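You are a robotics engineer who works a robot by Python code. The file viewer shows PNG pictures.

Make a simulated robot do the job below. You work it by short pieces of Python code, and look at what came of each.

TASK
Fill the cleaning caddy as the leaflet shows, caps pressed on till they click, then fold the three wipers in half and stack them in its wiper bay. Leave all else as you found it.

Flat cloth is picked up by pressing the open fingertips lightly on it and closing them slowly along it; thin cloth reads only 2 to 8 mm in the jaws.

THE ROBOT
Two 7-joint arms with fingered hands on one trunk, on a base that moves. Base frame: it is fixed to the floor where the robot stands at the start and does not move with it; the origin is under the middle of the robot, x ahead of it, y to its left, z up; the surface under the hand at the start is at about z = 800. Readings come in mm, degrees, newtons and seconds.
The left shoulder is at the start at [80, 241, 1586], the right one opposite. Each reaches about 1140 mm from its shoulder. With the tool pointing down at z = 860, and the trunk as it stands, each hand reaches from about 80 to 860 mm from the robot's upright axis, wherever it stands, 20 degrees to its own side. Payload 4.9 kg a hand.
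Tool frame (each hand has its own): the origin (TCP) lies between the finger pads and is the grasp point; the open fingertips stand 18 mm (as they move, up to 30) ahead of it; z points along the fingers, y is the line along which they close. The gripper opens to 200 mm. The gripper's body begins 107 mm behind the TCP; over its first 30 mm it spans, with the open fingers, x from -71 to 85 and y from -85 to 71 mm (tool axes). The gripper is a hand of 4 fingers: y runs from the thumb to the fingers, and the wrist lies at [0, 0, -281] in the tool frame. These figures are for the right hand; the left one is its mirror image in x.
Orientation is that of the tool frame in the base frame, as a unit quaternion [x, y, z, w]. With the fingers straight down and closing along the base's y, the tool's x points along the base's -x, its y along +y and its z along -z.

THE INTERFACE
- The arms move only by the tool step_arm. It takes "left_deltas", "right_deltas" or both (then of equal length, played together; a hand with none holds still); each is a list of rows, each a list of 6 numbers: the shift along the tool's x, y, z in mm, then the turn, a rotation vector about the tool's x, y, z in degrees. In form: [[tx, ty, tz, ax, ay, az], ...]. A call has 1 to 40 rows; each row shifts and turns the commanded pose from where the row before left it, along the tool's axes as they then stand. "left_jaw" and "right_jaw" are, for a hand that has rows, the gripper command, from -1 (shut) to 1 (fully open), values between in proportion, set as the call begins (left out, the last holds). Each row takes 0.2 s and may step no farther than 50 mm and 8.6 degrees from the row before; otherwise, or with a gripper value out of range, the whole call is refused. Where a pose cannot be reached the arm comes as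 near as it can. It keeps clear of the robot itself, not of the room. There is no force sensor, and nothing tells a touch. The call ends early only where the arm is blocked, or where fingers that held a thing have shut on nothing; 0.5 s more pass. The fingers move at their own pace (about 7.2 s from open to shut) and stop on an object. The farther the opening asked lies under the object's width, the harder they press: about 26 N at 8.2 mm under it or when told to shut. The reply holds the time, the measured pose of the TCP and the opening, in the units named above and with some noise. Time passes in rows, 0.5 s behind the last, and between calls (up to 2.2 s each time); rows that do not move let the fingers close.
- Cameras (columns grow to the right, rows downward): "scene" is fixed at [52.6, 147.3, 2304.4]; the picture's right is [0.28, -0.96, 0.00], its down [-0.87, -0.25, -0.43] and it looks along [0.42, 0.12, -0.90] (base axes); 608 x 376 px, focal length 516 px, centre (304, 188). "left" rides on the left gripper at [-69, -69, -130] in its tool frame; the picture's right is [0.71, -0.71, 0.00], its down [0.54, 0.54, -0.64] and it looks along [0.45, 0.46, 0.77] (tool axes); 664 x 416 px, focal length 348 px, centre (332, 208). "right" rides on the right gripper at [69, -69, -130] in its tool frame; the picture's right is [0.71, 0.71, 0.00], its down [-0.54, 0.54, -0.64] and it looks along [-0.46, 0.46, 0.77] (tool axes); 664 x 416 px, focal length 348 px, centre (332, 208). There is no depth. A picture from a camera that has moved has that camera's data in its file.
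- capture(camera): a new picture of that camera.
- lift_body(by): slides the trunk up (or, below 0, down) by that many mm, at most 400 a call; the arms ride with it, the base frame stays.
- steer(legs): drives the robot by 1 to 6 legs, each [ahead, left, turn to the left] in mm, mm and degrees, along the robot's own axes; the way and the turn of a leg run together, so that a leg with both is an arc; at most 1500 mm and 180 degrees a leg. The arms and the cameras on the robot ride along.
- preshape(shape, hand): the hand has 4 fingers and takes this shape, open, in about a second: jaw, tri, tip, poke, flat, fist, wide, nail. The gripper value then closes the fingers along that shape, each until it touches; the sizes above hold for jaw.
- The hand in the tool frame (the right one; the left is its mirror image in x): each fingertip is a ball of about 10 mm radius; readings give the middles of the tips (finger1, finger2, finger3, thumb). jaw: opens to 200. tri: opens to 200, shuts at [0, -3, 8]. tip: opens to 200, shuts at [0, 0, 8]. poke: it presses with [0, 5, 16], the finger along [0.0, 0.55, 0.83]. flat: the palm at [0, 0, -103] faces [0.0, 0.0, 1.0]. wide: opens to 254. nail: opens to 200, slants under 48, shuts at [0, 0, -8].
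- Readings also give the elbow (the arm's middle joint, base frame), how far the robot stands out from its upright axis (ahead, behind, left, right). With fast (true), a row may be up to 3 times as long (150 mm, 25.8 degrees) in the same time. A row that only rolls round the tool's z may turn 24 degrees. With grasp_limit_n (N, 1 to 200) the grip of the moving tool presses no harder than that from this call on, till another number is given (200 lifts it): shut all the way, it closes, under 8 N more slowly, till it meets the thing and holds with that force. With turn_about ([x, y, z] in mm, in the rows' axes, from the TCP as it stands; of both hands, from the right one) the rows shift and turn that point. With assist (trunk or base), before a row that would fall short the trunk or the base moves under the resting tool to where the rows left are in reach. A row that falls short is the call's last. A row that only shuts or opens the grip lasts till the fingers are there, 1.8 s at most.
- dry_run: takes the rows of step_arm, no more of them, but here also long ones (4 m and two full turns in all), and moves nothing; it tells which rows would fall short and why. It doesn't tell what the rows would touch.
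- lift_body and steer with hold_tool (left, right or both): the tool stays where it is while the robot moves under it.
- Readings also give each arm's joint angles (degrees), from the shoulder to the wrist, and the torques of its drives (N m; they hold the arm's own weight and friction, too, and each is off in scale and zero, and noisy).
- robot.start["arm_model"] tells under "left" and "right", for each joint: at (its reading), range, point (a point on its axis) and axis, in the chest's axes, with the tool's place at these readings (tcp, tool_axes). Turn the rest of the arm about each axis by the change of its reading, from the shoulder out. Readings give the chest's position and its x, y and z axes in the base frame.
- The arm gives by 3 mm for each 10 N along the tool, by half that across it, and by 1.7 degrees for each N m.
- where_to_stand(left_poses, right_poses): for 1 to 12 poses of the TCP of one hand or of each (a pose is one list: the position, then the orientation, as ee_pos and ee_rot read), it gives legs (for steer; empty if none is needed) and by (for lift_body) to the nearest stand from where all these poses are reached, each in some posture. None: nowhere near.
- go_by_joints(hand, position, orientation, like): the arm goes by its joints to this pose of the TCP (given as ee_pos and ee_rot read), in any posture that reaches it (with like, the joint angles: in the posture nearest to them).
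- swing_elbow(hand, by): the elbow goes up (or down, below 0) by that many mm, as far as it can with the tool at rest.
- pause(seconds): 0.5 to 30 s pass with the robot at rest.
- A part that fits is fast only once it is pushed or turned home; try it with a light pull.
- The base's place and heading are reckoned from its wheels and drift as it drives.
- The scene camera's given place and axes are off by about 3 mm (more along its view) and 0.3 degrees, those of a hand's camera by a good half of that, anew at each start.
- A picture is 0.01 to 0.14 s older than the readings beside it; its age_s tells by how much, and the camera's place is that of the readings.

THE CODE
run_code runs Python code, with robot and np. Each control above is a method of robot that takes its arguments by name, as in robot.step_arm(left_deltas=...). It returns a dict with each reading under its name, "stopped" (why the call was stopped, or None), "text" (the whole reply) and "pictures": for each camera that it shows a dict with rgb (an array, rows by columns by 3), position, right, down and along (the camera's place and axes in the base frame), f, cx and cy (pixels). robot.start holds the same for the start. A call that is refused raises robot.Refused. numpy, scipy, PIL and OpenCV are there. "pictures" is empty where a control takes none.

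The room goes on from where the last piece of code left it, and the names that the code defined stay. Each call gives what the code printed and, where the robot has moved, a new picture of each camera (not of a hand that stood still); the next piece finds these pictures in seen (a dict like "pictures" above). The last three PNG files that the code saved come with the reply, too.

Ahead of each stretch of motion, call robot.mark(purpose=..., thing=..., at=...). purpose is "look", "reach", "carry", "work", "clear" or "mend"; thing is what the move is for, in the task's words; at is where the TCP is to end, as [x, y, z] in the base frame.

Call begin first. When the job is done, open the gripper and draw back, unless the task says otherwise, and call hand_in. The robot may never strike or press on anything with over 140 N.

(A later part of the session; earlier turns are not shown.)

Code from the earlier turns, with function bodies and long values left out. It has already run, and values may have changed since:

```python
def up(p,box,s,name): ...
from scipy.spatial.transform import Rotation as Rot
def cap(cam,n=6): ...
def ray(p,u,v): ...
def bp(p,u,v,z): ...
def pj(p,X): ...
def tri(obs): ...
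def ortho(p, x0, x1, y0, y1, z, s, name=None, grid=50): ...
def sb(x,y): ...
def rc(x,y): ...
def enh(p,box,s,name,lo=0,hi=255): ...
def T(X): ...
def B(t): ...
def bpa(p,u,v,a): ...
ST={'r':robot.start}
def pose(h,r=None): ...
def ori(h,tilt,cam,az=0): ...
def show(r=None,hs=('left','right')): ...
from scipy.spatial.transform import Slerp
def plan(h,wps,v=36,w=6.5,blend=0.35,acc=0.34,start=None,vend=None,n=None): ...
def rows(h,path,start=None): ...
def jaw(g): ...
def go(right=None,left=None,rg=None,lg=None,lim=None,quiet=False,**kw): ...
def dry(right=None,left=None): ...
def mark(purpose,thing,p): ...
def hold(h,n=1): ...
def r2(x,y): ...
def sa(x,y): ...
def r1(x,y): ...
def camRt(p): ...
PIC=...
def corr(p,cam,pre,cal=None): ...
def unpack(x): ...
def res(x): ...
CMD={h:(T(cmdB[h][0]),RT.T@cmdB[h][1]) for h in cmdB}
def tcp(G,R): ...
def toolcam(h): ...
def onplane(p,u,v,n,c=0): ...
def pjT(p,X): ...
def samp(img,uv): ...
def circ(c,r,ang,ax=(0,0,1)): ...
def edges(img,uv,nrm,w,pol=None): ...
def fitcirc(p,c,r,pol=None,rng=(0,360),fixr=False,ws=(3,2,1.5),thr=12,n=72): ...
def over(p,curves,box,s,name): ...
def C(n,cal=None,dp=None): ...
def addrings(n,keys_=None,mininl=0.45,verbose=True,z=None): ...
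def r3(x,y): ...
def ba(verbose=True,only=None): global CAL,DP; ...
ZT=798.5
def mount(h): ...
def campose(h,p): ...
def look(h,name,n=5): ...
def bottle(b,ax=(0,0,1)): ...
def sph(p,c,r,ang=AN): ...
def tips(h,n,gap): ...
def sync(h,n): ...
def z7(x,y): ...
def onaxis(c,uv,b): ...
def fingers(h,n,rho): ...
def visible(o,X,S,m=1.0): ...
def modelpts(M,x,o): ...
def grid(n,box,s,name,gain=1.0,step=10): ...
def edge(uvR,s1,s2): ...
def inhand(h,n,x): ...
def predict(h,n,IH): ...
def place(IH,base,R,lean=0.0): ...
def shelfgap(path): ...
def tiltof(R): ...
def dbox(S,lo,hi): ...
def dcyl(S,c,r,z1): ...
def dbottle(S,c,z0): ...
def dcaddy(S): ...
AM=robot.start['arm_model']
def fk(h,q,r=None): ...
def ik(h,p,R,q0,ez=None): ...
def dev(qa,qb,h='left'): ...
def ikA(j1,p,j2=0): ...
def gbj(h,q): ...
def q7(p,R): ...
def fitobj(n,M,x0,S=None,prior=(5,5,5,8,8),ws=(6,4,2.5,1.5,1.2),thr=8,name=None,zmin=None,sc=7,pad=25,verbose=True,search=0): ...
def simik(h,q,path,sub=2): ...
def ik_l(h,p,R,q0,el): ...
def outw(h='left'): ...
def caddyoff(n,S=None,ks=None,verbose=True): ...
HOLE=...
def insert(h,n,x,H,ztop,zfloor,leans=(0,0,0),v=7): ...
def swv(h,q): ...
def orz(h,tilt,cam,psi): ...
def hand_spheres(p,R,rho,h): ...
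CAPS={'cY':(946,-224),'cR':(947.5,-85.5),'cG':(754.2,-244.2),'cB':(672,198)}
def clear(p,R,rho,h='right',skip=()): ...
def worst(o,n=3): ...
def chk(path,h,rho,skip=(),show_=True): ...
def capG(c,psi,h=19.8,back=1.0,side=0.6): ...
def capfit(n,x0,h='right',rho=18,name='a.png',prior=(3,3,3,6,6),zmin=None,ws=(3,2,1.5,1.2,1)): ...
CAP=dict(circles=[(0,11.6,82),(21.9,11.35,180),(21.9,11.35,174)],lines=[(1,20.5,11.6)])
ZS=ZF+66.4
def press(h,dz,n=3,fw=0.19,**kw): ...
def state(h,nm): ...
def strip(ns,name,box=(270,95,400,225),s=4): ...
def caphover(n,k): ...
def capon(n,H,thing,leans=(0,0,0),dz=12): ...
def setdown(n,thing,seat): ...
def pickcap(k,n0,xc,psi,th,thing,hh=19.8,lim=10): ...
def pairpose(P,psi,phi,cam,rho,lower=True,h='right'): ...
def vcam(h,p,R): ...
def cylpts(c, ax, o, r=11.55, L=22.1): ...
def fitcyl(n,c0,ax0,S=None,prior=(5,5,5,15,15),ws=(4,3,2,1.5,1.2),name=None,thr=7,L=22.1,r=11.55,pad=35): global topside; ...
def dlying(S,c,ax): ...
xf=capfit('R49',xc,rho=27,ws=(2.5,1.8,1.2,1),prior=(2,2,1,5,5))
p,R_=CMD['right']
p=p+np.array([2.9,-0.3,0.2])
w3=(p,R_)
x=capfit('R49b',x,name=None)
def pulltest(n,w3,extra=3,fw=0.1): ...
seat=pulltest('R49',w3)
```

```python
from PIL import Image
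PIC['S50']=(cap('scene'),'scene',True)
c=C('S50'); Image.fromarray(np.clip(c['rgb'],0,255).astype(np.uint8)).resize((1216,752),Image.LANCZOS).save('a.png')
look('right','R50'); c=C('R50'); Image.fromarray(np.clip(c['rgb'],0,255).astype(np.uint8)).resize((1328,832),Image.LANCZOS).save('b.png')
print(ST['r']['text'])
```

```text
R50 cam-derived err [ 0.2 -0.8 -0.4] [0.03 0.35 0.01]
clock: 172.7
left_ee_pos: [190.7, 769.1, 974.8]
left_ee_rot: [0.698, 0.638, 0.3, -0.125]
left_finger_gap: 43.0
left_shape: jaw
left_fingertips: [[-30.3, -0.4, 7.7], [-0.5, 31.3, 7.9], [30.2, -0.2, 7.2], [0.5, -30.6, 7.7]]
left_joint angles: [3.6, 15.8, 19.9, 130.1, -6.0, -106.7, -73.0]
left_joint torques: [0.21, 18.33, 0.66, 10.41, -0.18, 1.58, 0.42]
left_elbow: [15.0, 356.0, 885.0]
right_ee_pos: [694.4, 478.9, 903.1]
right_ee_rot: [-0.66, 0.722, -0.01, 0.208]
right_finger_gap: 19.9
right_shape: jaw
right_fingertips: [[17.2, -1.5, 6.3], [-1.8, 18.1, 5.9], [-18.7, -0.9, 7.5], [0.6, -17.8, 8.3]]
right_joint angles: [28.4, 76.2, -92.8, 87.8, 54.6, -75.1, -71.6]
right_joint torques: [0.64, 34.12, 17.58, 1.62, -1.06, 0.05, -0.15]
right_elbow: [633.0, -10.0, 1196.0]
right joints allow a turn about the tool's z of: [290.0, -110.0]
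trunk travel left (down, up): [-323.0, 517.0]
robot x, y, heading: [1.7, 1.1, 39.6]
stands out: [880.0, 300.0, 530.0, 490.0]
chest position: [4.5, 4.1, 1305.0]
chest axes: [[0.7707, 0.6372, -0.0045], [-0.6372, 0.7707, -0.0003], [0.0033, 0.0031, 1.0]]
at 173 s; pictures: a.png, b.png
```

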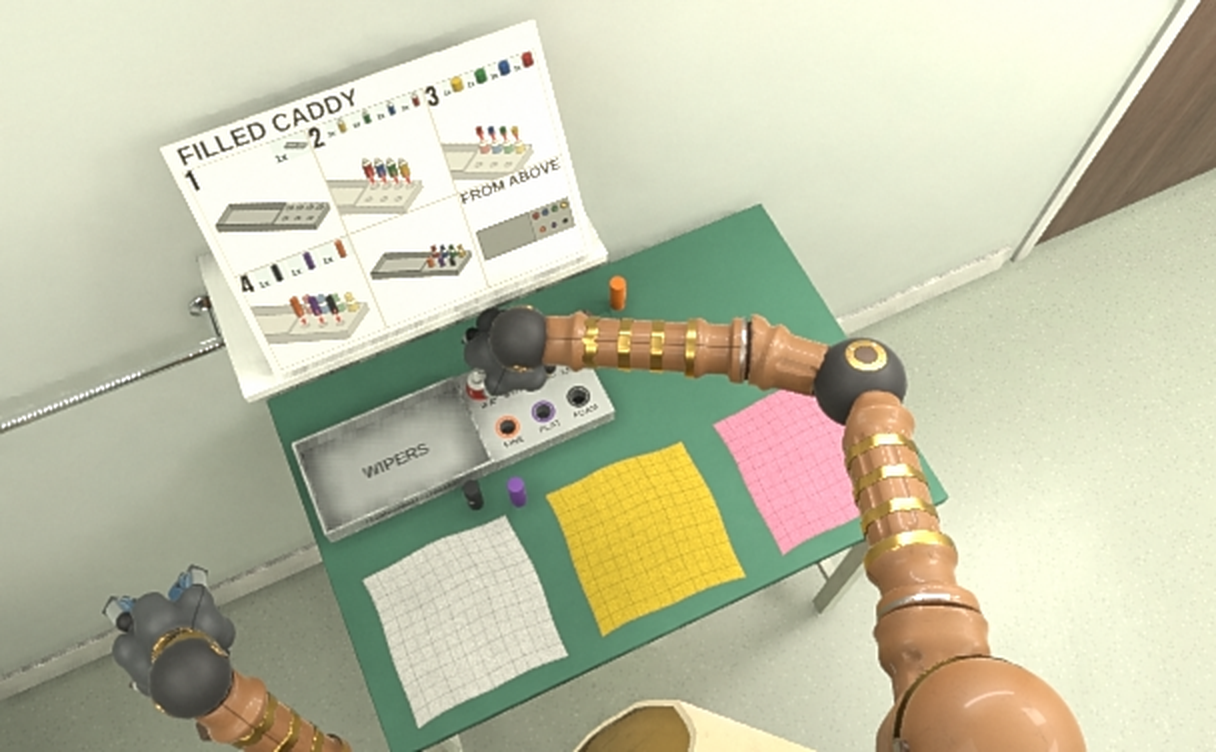

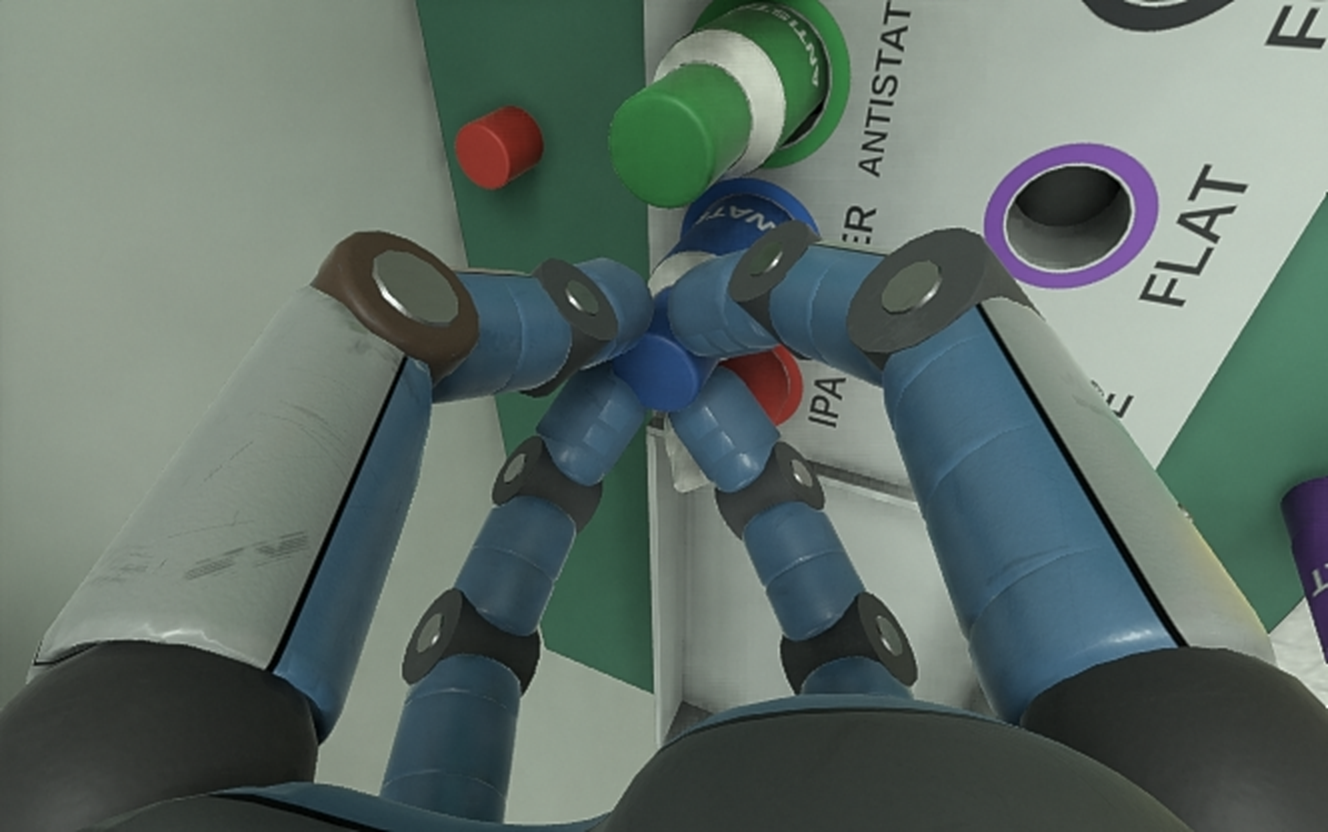

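```python
setdown('R49','blue cap',seat); CAPPED={'hY','hG','hB'}
c=C('R49e'); Image.fromarray(np.clip(c['rgb'],0,255).astype(np.uint8)).resize((1328,832),Image.LANCZOS).save('b.png')
S=fingers('right','R49e',27)
d=caddyoff('R49e',S)
xr=fitobj('R49e',CAP,(947.3,-85.4,ZT,0,0),S,prior=(5,5,0,0,0),search=3,name='a.png')
for n in ('R48','R49','R50'):
    fitobj(n,CAP,(947.3,-85.4,ZT,0,0),fingers('right',n,19),prior=(5,5,0,0,0),search=3)
print(CMD['right'][0], tiltof(CMD['right'][1]))
```

```text
R49e tcp [840.3 -76.  895.7] give [ 0.4 -0.8 -0.2] rot [ 0. -0.  0.] gap 34.3 tq [0.71, 32.06, 16.14, 2.44] stop None
R49e caddy shift [2.69 0.49 0.63] sd [0.07 0.08 0.21] {'hY': 0, 'hG': 43, 'hB': 17, 'hR': 22, 'hK': 20, 'hP': 30, 'hO': 0} med 0.47
R49e pose [946.84 -84.67 798.5    0.     0.  ] sd [0.09 0.07] pts 105 / 130 inl 101 med 0.15
R48 pose [947.08 -84.59 798.5    0.     0.  ] sd [0.08 0.07] pts 127 / 130 inl 120 med 0.16
R49 pose [946.96 -84.46 798.5    0.     0.  ] sd [0.08 0.06] pts 125 / 130 inl 117 med 0.14
R50 pose [947.   -84.53 798.5    0.     0.  ] sd [0.08 0.06] pts 127 / 130 inl 125 med 0.16
[839.82730933 -75.21150142 895.95723147] 24.4
at 175 s; pictures: scene, right, b.png, a.png
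```

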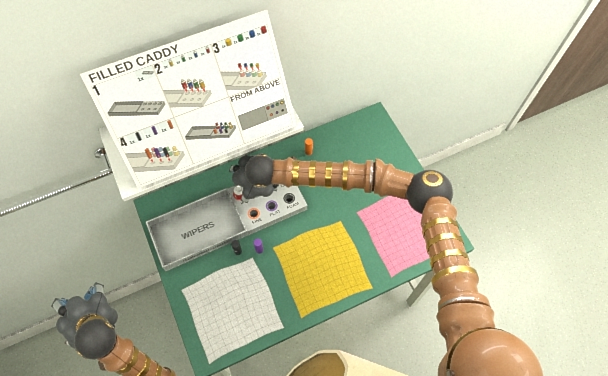

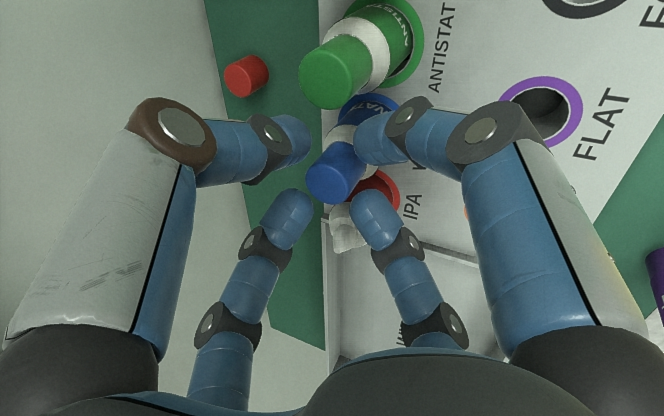

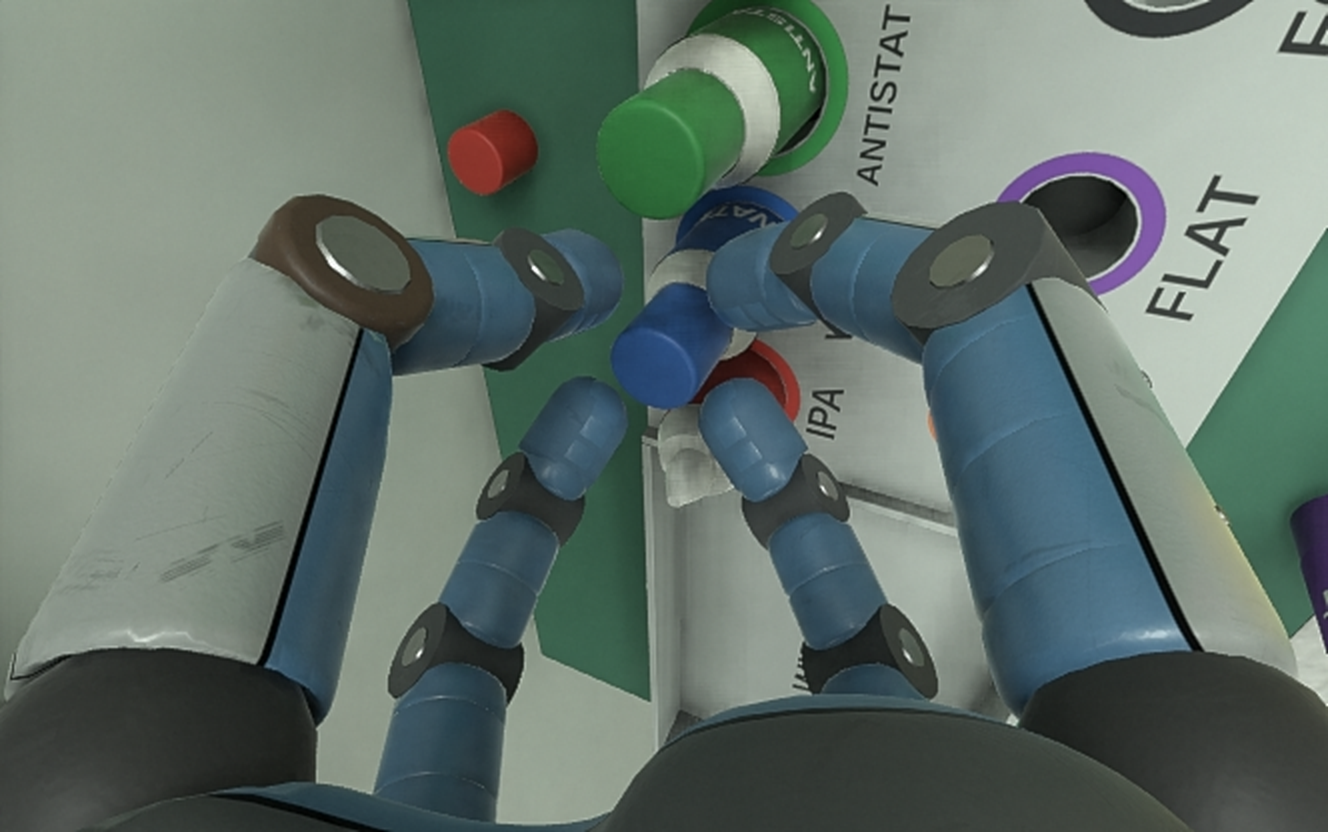

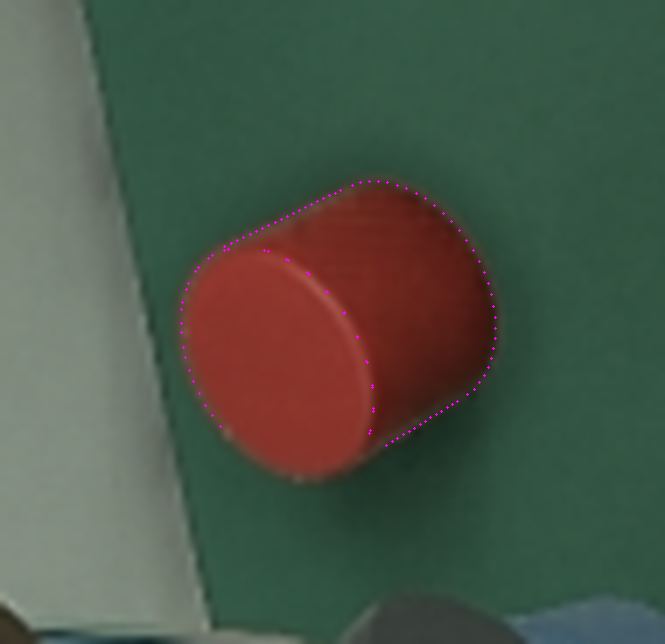

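```python
for k in HOLE: HOLE[k]=HOLE[k]+np.array([2.6,0.4,0])
CS=np.array([2.6,0.4,0])
def dcaddy(S):
    bx=[((714,-203,790),(873.5,0,832.2)),((869.5,0,790),(873.5,268,837.5)),((714,0,790),(718,268,837.5)),((714,0,790),(873.5,4,837.5)),((714,264,790),(873.5,268,837.5))]
    return min(dbox(S,tuple(np.array(a)+CS),tuple(np.array(b)+CS)) for a,b in bx)
xr=np.array([947.0,-84.6,ZT,0,0]); CAPS['cR']=tuple(xr[:2])
def capG(c,psi,h=19.8,back=1.0,side=0.6,cam=90):
    v=Rot.from_euler('z',psi,degrees=True).apply([-back,side*np.sign(cam),0]); return np.array([c[0]+v[0],c[1]+v[1],ZT+h])
res=[]
for psi in range(-40,41,5):
    for th in (14,16,18,20,22,23,24,26,28):
        R_=orz('right',th,-90,psi); p=tcp(capG(xr,psi,19.2,cam=-90),R_)
        o=clear(p,R_,26,'right',skip=('cR',)); o2={k:v for k,v in o.items() if k!='table'}
        res.append((min(o2.values()),psi,th,worst(o,4)))
res.sort(key=lambda x:-x[0])
for r in res[:22]: print(round(r[0],1),r[1:])
for n in ('R49e',):
    for k in ('hG','hB'):
        fitobj(n,CAP,(*HOLE[k][:2],ZS,0,0),fingers('right',n,27),prior=(3,3,1,3,3),ws=(3,2,1.5,1.2,1))
```

```text
8.3 (0, 18, [('table', 3.5), ('caddy', 8.3), ('wall', 8.4), ('hG', 8.6)])
6.1 (0, 16, [('table', 4.1), ('wall', 6.1), ('caddy', 10.1), ('hG', 11.8)])
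5.4 (0, 20, [('table', 2.9), ('hG', 5.4), ('caddy', 6.3), ('hR', 10.1)])
4.5 (-5, 18, [('table', 3.5), ('wall', 4.5), ('hG', 5.3), ('caddy', 5.5)])
4.4 (5, 18, [('table', 3.5), ('wall', 4.4), ('caddy', 5.6), ('hR', 11.0)])
3.8 (0, 14, [('wall', 3.8), ('table', 4.8), ('caddy', 12.0), ('hG', 14.9)])
3.7 (5, 20, [('table', 2.9), ('caddy', 3.7), ('wall', 6.7), ('hR', 9.1)])
2.3 (-5, 20, [('hG', 2.3), ('table', 2.9), ('caddy', 3.7), ('wall', 6.8)])
2.2 (-5, 16, [('wall', 2.2), ('table', 4.1), ('caddy', 7.4), ('hG', 8.5)])
2.1 (5, 16, [('wall', 2.1), ('table', 4.1), ('caddy', 7.5), ('hR', 12.6)])
1.9 (5, 22, [('caddy', 1.9), ('table', 2.3), ('hG', 6.7), ('hR', 7.4)])
1.8 (0, 22, [('hG', 1.8), ('table', 2.3), ('caddy', 4.2), ('hR', 8.1)])
1.5 (10, 20, [('caddy', 1.5), ('wall', 2.9), ('table', 2.9), ('hB', 5.9)])
1.4 (-10, 20, [('caddy', 1.4), ('hG', 1.4), ('table', 2.9), ('wall', 3.1)])
0.8 (5, 23, [('caddy', 0.8), ('table', 2.0), ('hG', 5.1), ('hR', 6.7)])
0.8 (-10, 18, [('wall', 0.8), ('caddy', 3.3), ('table', 3.5), ('hG', 4.0)])
0.6 (10, 18, [('wall', 0.6), ('caddy', 3.4), ('table', 3.5), ('hB', 8.9)])
0.1 (0, 23, [('hG', 0.1), ('table', 2.0), ('caddy', 3.2), ('hR', 6.9)])
-0.1 (-5, 14, [('wall', -0.1), ('table', 4.8), ('caddy', 9.3), ('hG', 10.6)])
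-0.2 (5, 14, [('wall', -0.2), ('table', 4.8), ('caddy', 9.4), ('hR', 14.2)])
-0.3 (5, 24, [('caddy', -0.3), ('table', 1.7), ('hG', 3.6), ('hR', 5.6)])
-0.4 (10, 22, [('caddy', -0.4), ('table', 2.3), ('hB', 2.6), ('wall', 5.2)])
R49e pose [ 844.24 -124.99  872.18    0.97    0.84] sd [0.18 0.17 0.38 0.42 0.39] pts 120 / 130 inl 91 med 0.32
R49e pose [843.51 -76.16 872.53   0.89   0.34] sd [0.23 0.39 0.42 0.35 0.39] pts 109 / 130 inl 95 med 0.22
at 175 s; pictures: none, as the robot has not moved
```

```python
res=[]
for th in (21.5,22.5):
  res=[]
  for az in range(-40,41,4):
    for roll in np.arange(-12,13,2):
        R_=ori('right',th,-90+roll,az); p=tcp(capG(xr,az,19.2,cam=-90),R_)
        o=clear(p,R_,25,'right',skip=('cR',)); o2={k:v for k,v in o.items() if k!='table'}
        res.append((min(o2.values()),az,roll,worst(o,4)))
  res.sort(key=lambda x:-x[0])
  print(th)
  for r in res[:8]: print(round(r[0],1),r[1:])
  for r in [x for x in res if abs(x[1]-x[2])<=12][:6]: print('  near-diag',round(r[0],1),r[1:])
for th in (20,21,21.5,22,22.5,23,24,26):
    R_=ori('right',th,-90,0); print(th,[shelfgap([(tcp([HOLE['hR'][0]-1,HOLE['hR'][1],ZS+19.2+dz],R_),R_)])[0] for dz in (0,13,25)])
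```

```text
21.5
6.3 (20, np.int64(4), [('table', 1.2), ('caddy', 6.3), ('wall', 7.1), ('hB', 7.9)])
6.2 (24, np.int64(4), [('table', 0.9), ('wall', 6.2), ('caddy', 6.3), ('hB', 7.6)])
5.9 (-24, np.int64(-4), [('table', 0.9), ('caddy', 5.9), ('hG', 6.4), ('wall', 6.7)])
5.8 (-28, np.int64(-4), [('table', 0.6), ('wall', 5.8), ('caddy', 5.9), ('hG', 7.3)])
5.5 (16, np.int64(4), [('table', 1.5), ('caddy', 5.5), ('wall', 7.9), ('hB', 8.2)])
5.4 (-24, np.int64(-6), [('table', 1.0), ('wall', 5.4), ('hG', 5.4), ('caddy', 6.0)])
5.4 (8, np.int64(2), [('table', 2.1), ('caddy', 5.4), ('hG', 5.5), ('hR', 9.6)])
5.3 (12, np.int64(2), [('table', 1.7), ('caddy', 5.3), ('hG', 6.6), ('wall', 10.1)])
  near-diag 5.5 (16, np.int64(4), [('table', 1.5), ('caddy', 5.5), ('wall', 7.9), ('hB', 8.2)])
  near-diag 5.4 (8, np.int64(2), [('table', 2.1), ('caddy', 5.4), ('hG', 5.5), ('hR', 9.6)])
  near-diag 5.3 (12, np.int64(2), [('table', 1.7), ('caddy', 5.3), ('hG', 6.6), ('wall', 10.1)])
  near-diag 4.7 (12, np.int64(4), [('table', 1.9), ('caddy', 4.7), ('hG', 8.5), ('wall', 8.6)])
  near-diag 4.5 (4, np.int64(2), [('table', 2.5), ('caddy', 4.5), ('hG', 4.7), ('hR', 8.8)])
  near-diag 4.2 (16, np.int64(6), [('table', 1.7), ('caddy', 4.2), ('hB', 6.3), ('wall', 6.6)])
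22.5
5.4 (-28, np.int64(-6), [('table', 0.4), ('wall', 5.4), ('hG', 5.5), ('caddy', 6.1)])
5.2 (20, np.int64(4), [('table', 0.8), ('caddy', 5.2), ('hB', 6.1), ('wall', 8.2)])
5.1 (24, np.int64(4), [('table', 0.5), ('caddy', 5.1), ('hB', 6.0), ('wall', 7.2)])
5.1 (28, np.int64(4), [('table', 0.3), ('caddy', 5.1), ('hB', 6.1), ('wall', 6.1)])
5.0 (32, np.int64(4), [('table', 0.1), ('wall', 5.0), ('caddy', 5.2), ('hB', 6.7)])
4.8 (-24, np.int64(-4), [('table', 0.5), ('caddy', 4.8), ('hG', 5.5), ('wall', 7.7)])
4.7 (-32, np.int64(-4), [('table', 0.1), ('caddy', 4.7), ('wall', 5.6), ('hG', 7.6)])
4.7 (16, np.int64(4), [('table', 1.2), ('caddy', 4.7), ('hB', 6.5), ('hG', 8.5)])
  near-diag 4.7 (16, np.int64(4), [('table', 1.2), ('caddy', 4.7), ('hB', 6.5), ('hG', 8.5)])
  near-diag 4.1 (12, np.int64(2), [('table', 1.4), ('caddy', 4.1), ('hG', 5.3), ('hB', 9.3)])
  near-diag 3.9 (8, np.int64(2), [('table', 1.8), ('hG', 3.9), ('caddy', 4.3), ('hR', 8.8)])
  near-diag 3.9 (12, np.int64(4), [('table', 1.6), ('caddy', 3.9), ('hG', 7.1), ('hB', 7.2)])
  near-diag 3.4 (16, np.int64(6), [('table', 1.4), ('caddy', 3.4), ('hB', 4.5), ('wall', 7.7)])
  near-diag 3.0 (8, np.int64(4), [('table', 2.0), ('caddy', 3.0), ('hG', 5.8), ('hR', 8.3)])
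20 [np.float64(-0.0), np.float64(-8.0), np.float64(-13.0)]
21 [np.float64(4.0), np.float64(-4.0), np.float64(-9.0)]
21.5 [np.float64(6.0), np.float64(-2.0), np.float64(-7.0)]
22 [np.float64(8.0), np.float64(0.0), np.float64(-4.0)]
22.5 [np.float64(10.0), np.float64(2.0), np.float64(-2.0)]
23 [np.float64(12.0), np.float64(5.0), np.float64(0.0)]
24 [np.float64(16.0), np.float64(9.0), np.float64(4.0)]
26 [np.float64(25.0), np.float64(18.0), np.float64(13.0)]
at 175 s; pictures: none, as the robot has not moved
```

```python
from scipy.optimize import minimize
sync('right','R49e'); p0,R0c=CMD['right']; G0=p0+8*R0c[:,2]; print(G0, R0c.round(3), np.degrees(Rot.from_matrix(R0c@ori('right',24.4,-90,0).T).as_rotvec()).round(1))
Rp=ori('right',22.5,-88,10); Gp=capG(xr,10,18.8,cam=-90)
def W(a,l,z,th,az,roll): 
    R_=ori('right',th,-90+roll,az); return (tcp([a,l,z],R_),R_)
def mk(x,v=18,w=4):
    wps=[W(G0[0]+x[0],G0[1],x[1],x[2],0,0)+(10,),W(x[3],-80,x[4],x[5],x[6],1),W(x[7],Gp[1]+x[14],x[8],x[9],x[10],2),W(Gp[0]+x[11],Gp[1],ZT+48,x[12],x[13],2)]
    return wps
def dense(start,wps,k=6):
    out=[];p,R_=start
    for wp in wps:
        sl=Slerp([0,1],Rot.from_matrix(np.array([R_,wp[1]])))
        for t in np.linspace(0,1,k+1)[1:]: out.append((p*(1-t)+wp[0]*t,sl(t).as_matrix()))
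        p,R_=wp[:2]
    return out
def sg(p,R):
    m=1e9
    for d,rad in ((281,41),(245,42),(211,45)):
        w=p-d*R[:,2]; dv=[max(783-w[0],0),max(-228-w[1],w[1]-262,0),max(1159-w[2],0)]; m=min(m,np.linalg.norm(dv)-rad)
    return m
def cost(x):
    P=dense((p0,R0c),mk(x)+[(tcp(Gp+[0,0,14],Rp),Rp)],5); c=0
    for i,(p,R_) in enumerate(P):
        o=clear(p,R_,26,'right',skip=('cR',)+(('hB',) if i<4 else ())); o['shelf']=sg(p,R_)-8
        c+=sum(max(0,11-v)**2 for k,v in o.items() if k!='table')
    return c+0.02*((x[2]-24)**2+(x[5]-24)**2+(x[9]-24)**2)+0.01*(x[4]-900)**2
x0=np.array([-1,917,31,890,925,40,3,932,888,40,8,-2,29,10,0.])
s=minimize(cost,x0,method='Powell',options=dict(maxfev=900,xtol=.5,ftol=1e-2)); xo=s.x; print(s.fun,xo.round(1))
path=plan('right',mk(xo)+[(tcp(Gp+[0,0,14],Rp),Rp,10)],v=20,w=4)
for p,R_ in path: print((p+8*R_[:,2]).round(0),tiltof(R_),worst(clear(p,R_,26,'right',skip=('cR',)),3))
```

```text
[843.57818125 -75.99433154 888.44094464] [[-0.644 -0.644  0.413]
 [-0.708  0.707 -0.001]
 [-0.291 -0.293 -0.911]] [-0.1  0.   0. ]
34.20974386004695 [-80.2 930.7  24.  904.  924.5  42.3 -20.7 957.7 883.3  43.9   3.7   1.4  29.4  28.1 -13. ]
[841. -76. 890.] 24.4 [('hB', 2.9), ('hG', 11.4), ('hR', 15.0)]
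[836. -76. 893.] 24.3 [('hB', 1.4), ('hG', 10.5), ('hR', 19.1)]
[828. -76. 897.] 24.3 [('hB', 2.9), ('hG', 11.3), ('hR', 21.5)]
[819. -76. 901.] 24.3 [('hB', 7.4), ('hG', 14.7), ('hR', 24.8)]
[810. -76. 906.] 24.2 [('hB', 13.6), ('hG', 20.0), ('hR', 30.0)]
[801. -76. 911.] 24.2 [('hB', 21.0), ('hG', 26.6), ('hR', 36.7)]
[793. -76. 915.] 24.1 [('hB', 29.2), ('hG', 34.1), ('hR', 44.2)]
[784. -76. 920.] 24.1 [('hB', 37.9), ('hG', 42.3), ('shelf', 52.0)]
[775. -76. 924.] 24.1 [('hB', 47.0), ('hG', 50.8), ('shelf', 58.0)]
[768. -76. 929.] 24.1 [('hB', 54.8), ('hG', 58.3), ('shelf', 64.0)]
[776. -76. 930.] 25.5 [('hB', 50.3), ('hG', 54.5), ('shelf', 60.0)]
[796. -77. 929.] 27.8 [('hB', 39.0), ('hG', 44.7), ('shelf', 51.0)]
[816. -78. 928.] 30.3 [('hB', 31.2), ('hG', 38.2), ('shelf', 42.0)]
[836. -78. 927.] 33.0 [('hB', 16.4), ('hG', 25.8), ('shelf', 34.0)]
[856. -79. 927.] 35.6 [('hB', 9.9), ('hG', 19.8), ('hR', 26.0)]
[876. -79. 926.] 38.4 [('hB', 10.8), ('hR', 17.7), ('hG', 19.5)]
[895. -80. 924.] 41.0 [('hB', 16.3), ('hR', 17.4), ('shelf', 20.0)]
[911. -82. 919.] 42.1 [('hR', 16.7), ('hG', 19.0), ('shelf', 20.0)]
[923. -87. 910.] 42.1 [('hG', 14.4), ('hR', 14.5), ('shelf', 19.0)]
[935. -91. 901.] 42.4 [('hG', 10.9), ('hR', 16.2), ('hB', 17.7)]
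[947. -95. 891.] 43.0 [('hG', 13.1), ('hB', 15.0), ('hY', 20.4)]
[956. -97. 883.] 42.8 [('hB', 13.2), ('wall', 13.8), ('hG', 15.9)]
[956. -96. 875.] 40.3 [('wall', 11.5), ('hB', 12.3), ('hG', 15.0)]
[954. -93. 868.] 37.3 [('wall', 11.0), ('hB', 11.6), ('hG', 13.8)]
[952. -91. 861.] 34.6 [('wall', 10.7), ('hB', 10.9), ('hG', 13.2)]
[950. -88. 854.] 32.0 [('wall', 10.5), ('hB', 10.5), ('hG', 12.8)]
[948. -86. 848.] 29.6 [('hB', 10.3), ('wall', 10.5), ('hG', 12.9)]
[947. -85. 842.] 27.0 [('wall', 10.7), ('hB', 10.8), ('hG', 11.6)]
[947. -85. 836.] 24.5 [('hG', 9.8), ('wall', 11.0), ('hB', 12.3)]
[946. -85. 833.] 23.1 [('hG', 8.8), ('wall', 11.1), ('hR', 11.8)]
[946. -85. 831.] 22.5 [('hG', 8.4), ('wall', 11.1), ('hR', 11.4)]
at 175 s; pictures: none, as the robot has not moved
```

```python
wps=[W(G0[0]-1,G0[1],900,26,0,0)+(9,),W(G0[0]-1,G0[1],917,31,0,0)+(12,),W(872,-78,925,38,0,1),W(906,-81,922,42.5,0,1),W(936,-85,900,42.5,3,2),W(951,-87,873,38,10,2),W(947.5,-85.5,848,29,12,2)+(14,),(tcp(Gp+[0,0,14],Rp),Rp,10)]
path=plan('right',wps,v=22,w=4.5)
q0=ST['r']['right_joint angles']; sim=simik('right',q0,path+[(tcp(Gp,Rp),Rp)])
def foregap(w,e,rad=38):
    t=np.linspace(0.0,1,40)[:,None]; X=w*(1-t)+e*t
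    dv=np.stack([np.maximum(783-X[:,0],0),np.maximum(np.maximum(-228-X[:,1],X[:,1]-262),0),np.maximum(1159-X[:,2],0)],1); return round(np.linalg.norm(dv,axis=1).min()-rad,1)
for (p,R_),(q,e) in zip(path+[(tcp(Gp,Rp),Rp)],sim): print((p+8*R_[:,2]).round(0),tiltof(R_),worst(clear(p,R_,26,'right',skip=('cR',)),3),'elbow',e.round(0),'fore',foregap(p-281*R_[:,2],e),q.round(0))
_=dry(right=path+[(tcp(Gp,Rp),Rp)]); print(AM['right']['range'])
```

```text
[843. -76. 891.] 24.7 [('hB', 2.6), ('hG', 11.7), ('hR', 14.7)] elbow [ 480. -415. 1191.] fore 22.7 [ 28.  76. -93.  88.  54. -75. -71.]
[843. -76. 897.] 25.6 [('hB', 2.8), ('hG', 11.9), ('hR', 17.9)] elbow [ 479. -418. 1193.] fore 27.0 [ 29.  76. -93.  89.  53. -75. -70.]
[843. -76. 907.] 28.0 [('hB', 3.6), ('hG', 12.7), ('hR', 22.0)] elbow [ 477. -424. 1195.] fore 38.1 [ 30.  76. -93.  91.  51. -75. -68.]
[848. -76. 917.] 31.8 [('hB', 6.5), ('hG', 13.7), ('hR', 24.5)] elbow [ 475. -430. 1197.] fore 49.4 [ 30.  77. -94.  94.  47. -74. -66.]
[864. -77. 923.] 36.0 [('hB', 9.2), ('hG', 12.3), ('hR', 23.0)] elbow [ 474. -431. 1196.] fore 50.9 [ 31.  76. -95.  94.  42. -72. -65.]
[885. -79. 924.] 39.6 [('hG', 11.2), ('hB', 15.1), ('hR', 20.4)] elbow [ 474. -428. 1193.] fore 45.8 [ 30.  76. -95.  92.  38. -69. -64.]
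[906. -81. 920.] 42.0 [('hG', 10.9), ('hB', 19.5), ('hR', 21.9)] elbow [ 475. -423. 1188.] fore 36.8 [ 30.  76. -96.  89.  36. -66. -65.]
[924. -83. 909.] 42.5 [('hG', 8.6), ('hR', 18.8), ('hB', 20.3)] elbow [ 476. -418. 1183.] fore 27.7 [ 29.  75. -96.  86.  36. -63. -66.]
[939. -85. 894.] 41.3 [('hG', 6.9), ('hR', 17.0), ('shelf', 18.0)] elbow [ 477. -412. 1178.] fore 21.0 [ 28.  74. -95.  81.  39. -59. -70.]
[948. -87. 877.] 38.3 [('hG', 8.5), ('hB', 15.6), ('shelf', 16.0)] elbow [ 479. -405. 1175.] fore 18.7 [ 27.  74. -95.  77.  45. -56. -75.]
[950. -86. 863.] 34.3 [('hG', 8.2), ('wall', 13.6), ('hB', 13.6)] elbow [ 484. -393. 1176.] fore 16.5 [ 26.  74. -94.  72.  51. -55. -80.]
[948. -86. 851.] 29.9 [('hG', 7.3), ('hB', 12.5), ('wall', 12.8)] elbow [ 490. -378. 1179.] fore 12.7 [ 23.  74. -94.  68.  57. -57. -84.]
[947. -85. 840.] 26.0 [('hG', 7.3), ('wall', 12.0), ('hR', 12.1)] elbow [ 496. -360. 1181.] fore 9.8 [ 21.  74. -93.  63.  61. -59. -88.]
[946. -85. 834.] 23.6 [('hG', 8.1), ('wall', 11.4), ('hR', 11.4)] elbow [ 500. -347. 1182.] fore 8.3 [ 19.  74. -93.  60.  64. -60. -91.]
[946. -85. 831.] 22.5 [('hG', 8.4), ('wall', 11.1), ('hR', 11.4)] elbow [ 501. -341. 1182.] fore 8.0 [ 18.  74. -92.  58.  65. -61. -92.]
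[946. -85. 817.] 22.5 [('table', 0.9), ('caddy', 3.7), ('hG', 4.5)] elbow [ 500. -337. 1175.] fore 20.1 [ 18.  74. -93.  57.  64. -60. -92.]
every row is in reach
right fingertips at the last pose, as now bent (base frame): [[782.0, 514.0, 810.0], [756.0, 542.0, 812.0], [783.0, 565.0, 827.0], [808.0, 537.0, 825.0]]
[[-107.0, 107.0], [-66.0, 124.0], [-147.0, 147.0], [2.0, 147.0], [-164.0, 164.0], [-115.0, 115.0], [-172.0, 172.0]]
at 175 s; pictures: scene
```

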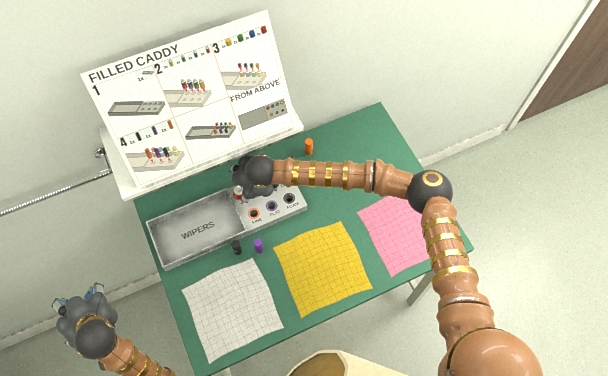

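```python
mark('reach','red cap',tcp(Gp,Rp))
r=robot.swing_elbow(hand='right',by=-35); ST['r']=r; show(r,('right',))
look('right','R51'); sync('right','R51')
path=plan('right',wps,v=22,w=4.5)
sim=simik('right',r['right_joint angles'],path); fg=[foregap(p-281*R_[:,2],e) for (p,R_),(q,e) in zip(path,sim)]; print(fg)
m=chk(path,'right',26,skip=('cR',))
if min(fg)>10 and m['shelf']>10:
    go(right=path,rg=31)
    look('right','R52'); xr2=fitobj('R52',CAP,xr,fingers('right','R52',25.5),prior=(5,5,0,0,0),search=3,name='a.png')
    caddyoff('R52',fingers('right','R52',25.5))
```

```text
clock 175.9 stopped None chest z 1306.0
right: p [840.1 -77.9 896.9] zax [ 0.411 -0.001 -0.912] gap 34.1 wrist [ 725.  -78. 1153.] elbow [ 471. -410. 1164.] q [28.5, 71.3, -88.4, 87.7, 50.1, -78.2, -74.4] | err [-0.2 -1.9  1.2] rot [ 0.   0.1 -0. ]
R51 cam-derived err [-0.1 -0.4  0. ] [0.08 0.11 0.01]
[np.float64(22.4), np.float64(26.8), np.float64(38.1), np.float64(49.4), np.float64(50.9), np.float64(45.7), np.float64(36.7), np.float64(27.6), np.float64(21.0), np.float64(18.7), np.float64(17.7), np.float64(14.9), np.float64(12.8), np.float64(11.6), np.float64(11.2)]
15 rows; least clearances [('hB', 2.6, 0), ('hG', 6.9, 8), ('wall', 11.1, 14), ('hR', 11.4, 14), ('caddy', 13.3, 14), ('table', 14.9, 14)]
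clock 179.3 stopped None chest z 1305.9
right: p [943.2 -87.8 840. ] zax [ 0.381  0.062 -0.922] gap 31.7 wrist [ 836. -105. 1099.] elbow [ 493. -340. 1161.] q [18.6, 70.7, -85.5, 58.7, 58.4, -64.2, -93.2] | err [ 0.1 -1.9  1.3] rot [-0.2 -0.3 -0.2]
R52 cam-derived err [ 0.2 -0.2  0.3] [-0.08 -0.3  -0.05]
R52 pose [946.71 -84.45 798.5    0.     0.  ] sd [0.07 0.08] pts 83 / 130 inl 69 med 0.18
R52 caddy shift [0.93 0.83 0.29] sd [0.44 0.43 1.2 ] {'hY': 19, 'hG': 15, 'hB': 0, 'hR': 0, 'hK': 0, 'hP': 0, 'hO': 0} med 0.29
at 179 s; pictures: scene, right, a.png
```

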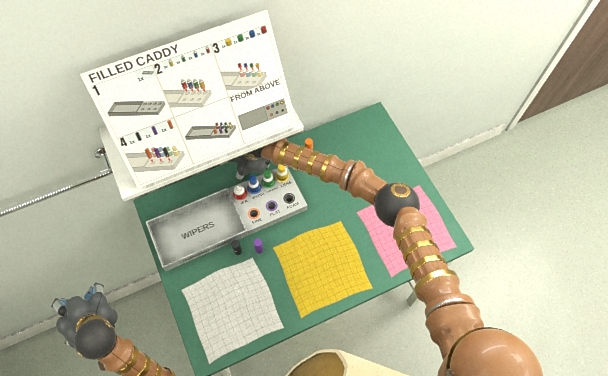

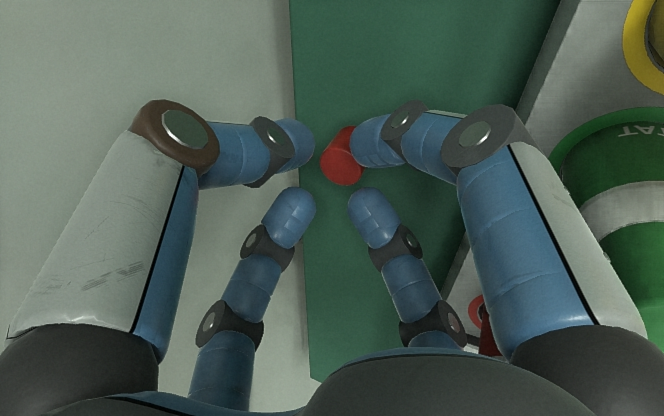

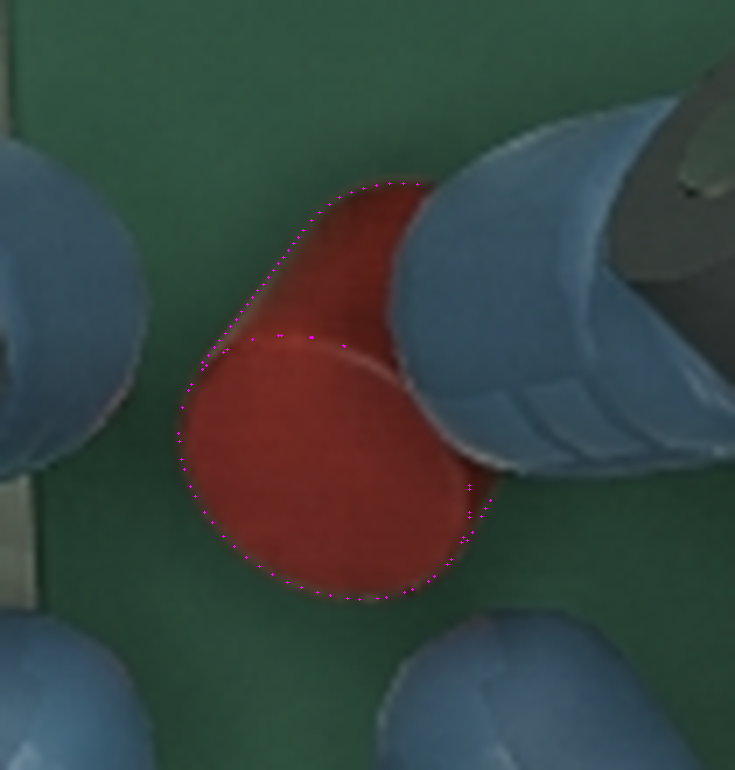

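```python
xr=np.array([946.8,-84.5,ZT,0,0]); sync('right','R52')
Gp=capG(xr,10,18.8,cam=-90); path=plan('right',[(tcp(Gp,Rp),Rp,7)]); chk(path,'right',25.8,skip=('cR',))
go(right=path)
n='R53b'; look('right',n); xc=fitobj(n,CAP,xr,fingers('right',n,25.8),prior=(5,5,0,0,0),search=3)
q,Q=campose('right',PIC[n][0]); G=q+8*Q[:,2]; dl=capG(xc,10,18.6,cam=-90)-G; print('G',G,'corr',dl)
if np.abs(dl).max()<2.5:
    xf=capfit(n,xc,rho=25.8,ws=(1.8,1.4,1.2,1),prior=(2,2,1.5,3,3),name=None)
    p,R_=CMD['right']; go(right=[(p+dl,R_)]*4,rg=0,lim=10)
    n='R53c'; look('right',n); x=capfit(n,xf,ws=(2,1.6,1.2,1),prior=(2,2,1.5,4,4))
    xh=xc+(x-xf); print('held',xh.round(2), ST['r']['right_fingertips'])
```

```text
4 rows; least clearances [('table', 0.9, 3), ('caddy', 3.6, 3), ('hG', 4.3, 3), ('hR', 8.7, 3), ('hB', 9.6, 3), ('wall', 11.3, 0)]
clock 180.6 stopped None chest z 1305.2
right: p [943.1 -87.3 825.6] zax [ 0.375  0.062 -0.925] gap 31.9 wrist [ 838. -105. 1085.] elbow [ 494. -334. 1159.] q [17.9, 70.6, -87.0, 57.0, 59.5, -62.7, -93.5] | err [ 0.2 -1.6  0.9] rot [-0.2  0.1 -0.1]
R53b cam-derived err [ 0.3  0.1 -0.1] [-0.1   0.06 -0.06]
R53b pose [946.65 -84.49 798.5    0.     0.  ] sd [0.05 0.06] pts 109 / 130 inl 102 med 0.14
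G [946.163589   -85.19441994 817.16757537] corr [-0.39083225 -0.06236529 -0.06757537]
R53b pose [946.53 -84.72 798.85   0.02  -0.2 ] sd [0.17 0.31 0.32 0.33 0.33] pts 109 / 130 inl 102 med 0.11
clock 182.3 stopped None chest z 1305.2
right: p [942.9 -87.4 825.7] zax [ 0.375  0.062 -0.925] gap 20.2 wrist [ 837. -105. 1086.] elbow [ 493. -335. 1159.] q [18.0, 70.6, -87.0, 57.1, 59.5, -62.7, -93.5] | err [ 0.3 -1.6  1.1] rot [-0.2  0.1 -0.1]
R53c cam-derived err [0.4 0.  0. ] [-0.1   0.07 -0.08]
R53c pose [947.59 -84.78 799.25  -6.71  -0.87] sd [0.32 0.45 0.51 0.62 0.39] pts 68 / 130 inl 56 med 0.18
held [947.71 -84.56 798.9   -6.73  -0.67] [[19.7, -0.3, 8.3], [0.7, 18.0, 7.4], [-17.9, 0.2, 6.8], [-0.3, -18.5, 6.4]]
at 182 s; pictures: scene, right, a.png
```

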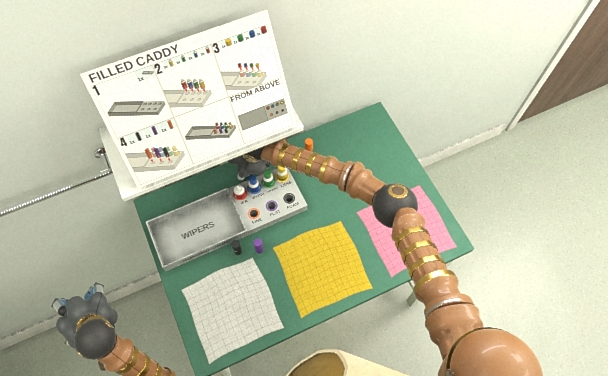

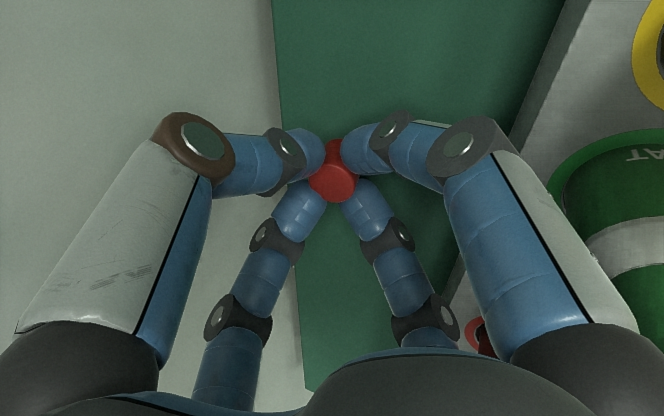

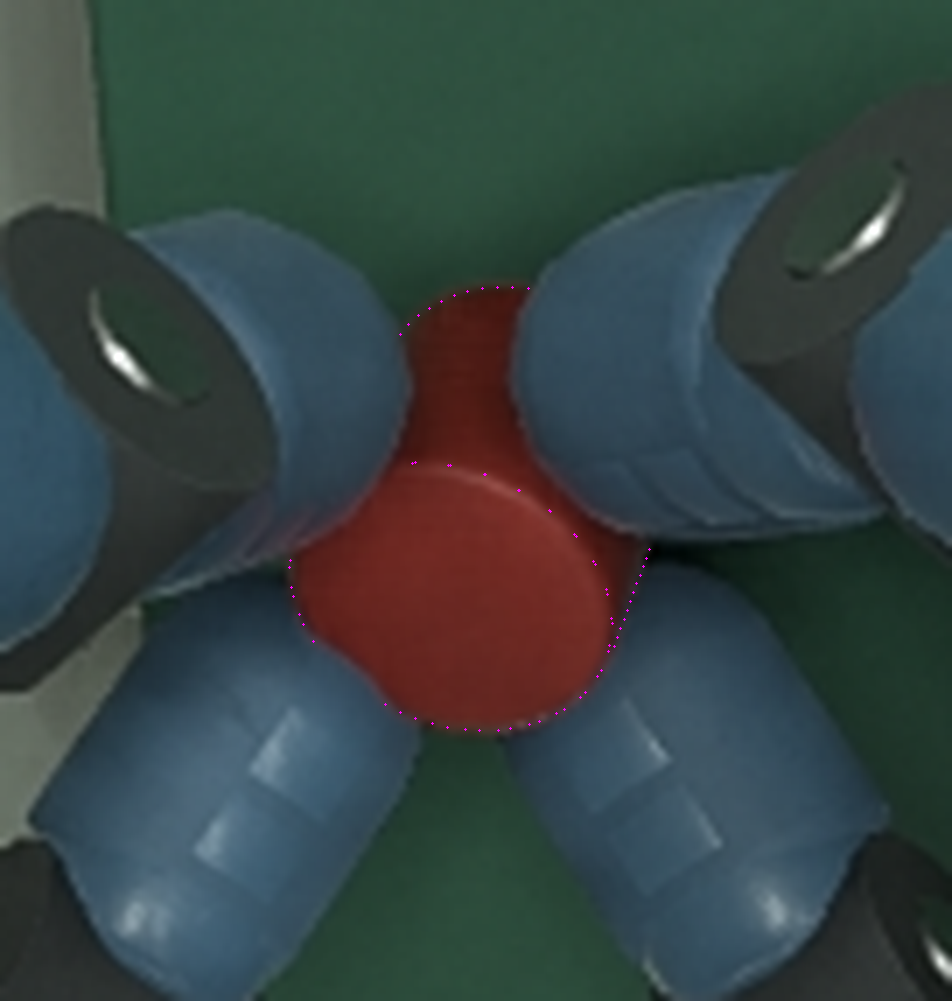

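```python
print(list(PIC))
for n in ['R48','R48a','R48b','R48c','R49','R49a','R49b','R49c']:
    q,Q=campose('right',PIC[n][0]); G=q+8*Q[:,2]
    try:
        x=capfit(n,np.array([G[0]+1,G[1],G[2]-18,-2,0]),ws=(4,3,2,1.5,1.2,1),prior=(3,3,3,6,6),name=None)
    except Exception as e: print(e)
    print('   G',G.round(1),'tilt',tiltof(Q))
strip(['R48a','R48b','R48c','R49'],'a.png',box=(282,100,392,220),s=3)
```

```text
['S0', 'R0', 'L0', 'R1', 'R2', 'R3', 'S3', 'R4', 'L3', 'R5', 'R6', 'R7', 'L8', 'L9', 'L10', 'L11', 'L12', 'L13', 'L14', 'L15', 'L16', 'L17', 'L18', 'L19', 'R20', 'R21', 'R22', 'R23', 'R24', 'R25', 'R26', 'R27', 'R28', 'R29', 'R30', 'R31', 'R32', 'R33', 'R34', 'R35', 'R36', 'R36b', 'R36c', 'R37', 'R37a', 'R37b', 'R37c', 'R37d', 'R37e', 'R38', 'R38b', 'R38c', 'R39', 'S4', 'R40', 'R41', 'R42', 'R43', 'R44', 'R45', 'R46', 'R47', 'R48', 'R48a', 'R48b', 'R48c', 'R49', 'R49a', 'R49b', 'R49c', 'R49d', 'S50', 'R50', 'R49e', 'R51', 'R52', 'R53b', 'R53c']
R48 pose [842.02 -75.03 874.41  -0.98  -1.75] sd [0.36 0.58 0.92 1.46 2.45] pts 56 / 130 inl 50 med 0.1
   G [840.5 -76.3 890.5] tilt 26.2
R48a pose [842.99 -73.77 874.66  -7.31   1.66] sd [0.28 0.39 0.48 0.55 0.45] pts 65 / 130 inl 58 med 0.17
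   G [840.8 -74.8 890.7] tilt 26.2
R48b pose [839.75 -78.98 879.58  -6.58  -6.29] sd [0.39 0.45 0.58 0.76 0.61] pts 50 / 130 inl 32 med 0.25
   G [840.7 -75.3 886.6] tilt 26.1
R48c pose [840.23 -76.81 874.75  -2.62  -8.35] sd [0.52 0.68 1.08 0.88 0.78] pts 38 / 130 inl 24 med 0.31
   G [840.8 -75.  886. ] tilt 26.1
R49 pose [842.02 -77.44 876.36   1.66   0.92] sd [0.38 0.5  0.61 0.64 0.57] pts 70 / 130 inl 56 med 0.18
   G [839.9 -74.9 892.9] tilt 24.4
R49a pose [843.   -75.32 874.22   0.15   0.36] sd [0.37 0.55 0.66 0.6  0.56] pts 69 / 130 inl 56 med 0.2
   G [842.8 -75.9 893.4] tilt 24.4
R49b pose [843.36 -76.23 873.84  -0.11   1.01] sd [0.3  0.44 0.56 0.48 0.45] pts 69 / 130 inl 53 med 0.15
   G [843.6 -75.8 888.4] tilt 24.3
R49c pose [843.88 -74.75 870.7    2.27   2.74] sd [0.43 0.65 0.8  0.6  0.56] pts 56 / 130 inl 42 med 0.28
   G [843.2 -75.7 887.7] tilt 24.3
at 182 s; pictures: a.png
```

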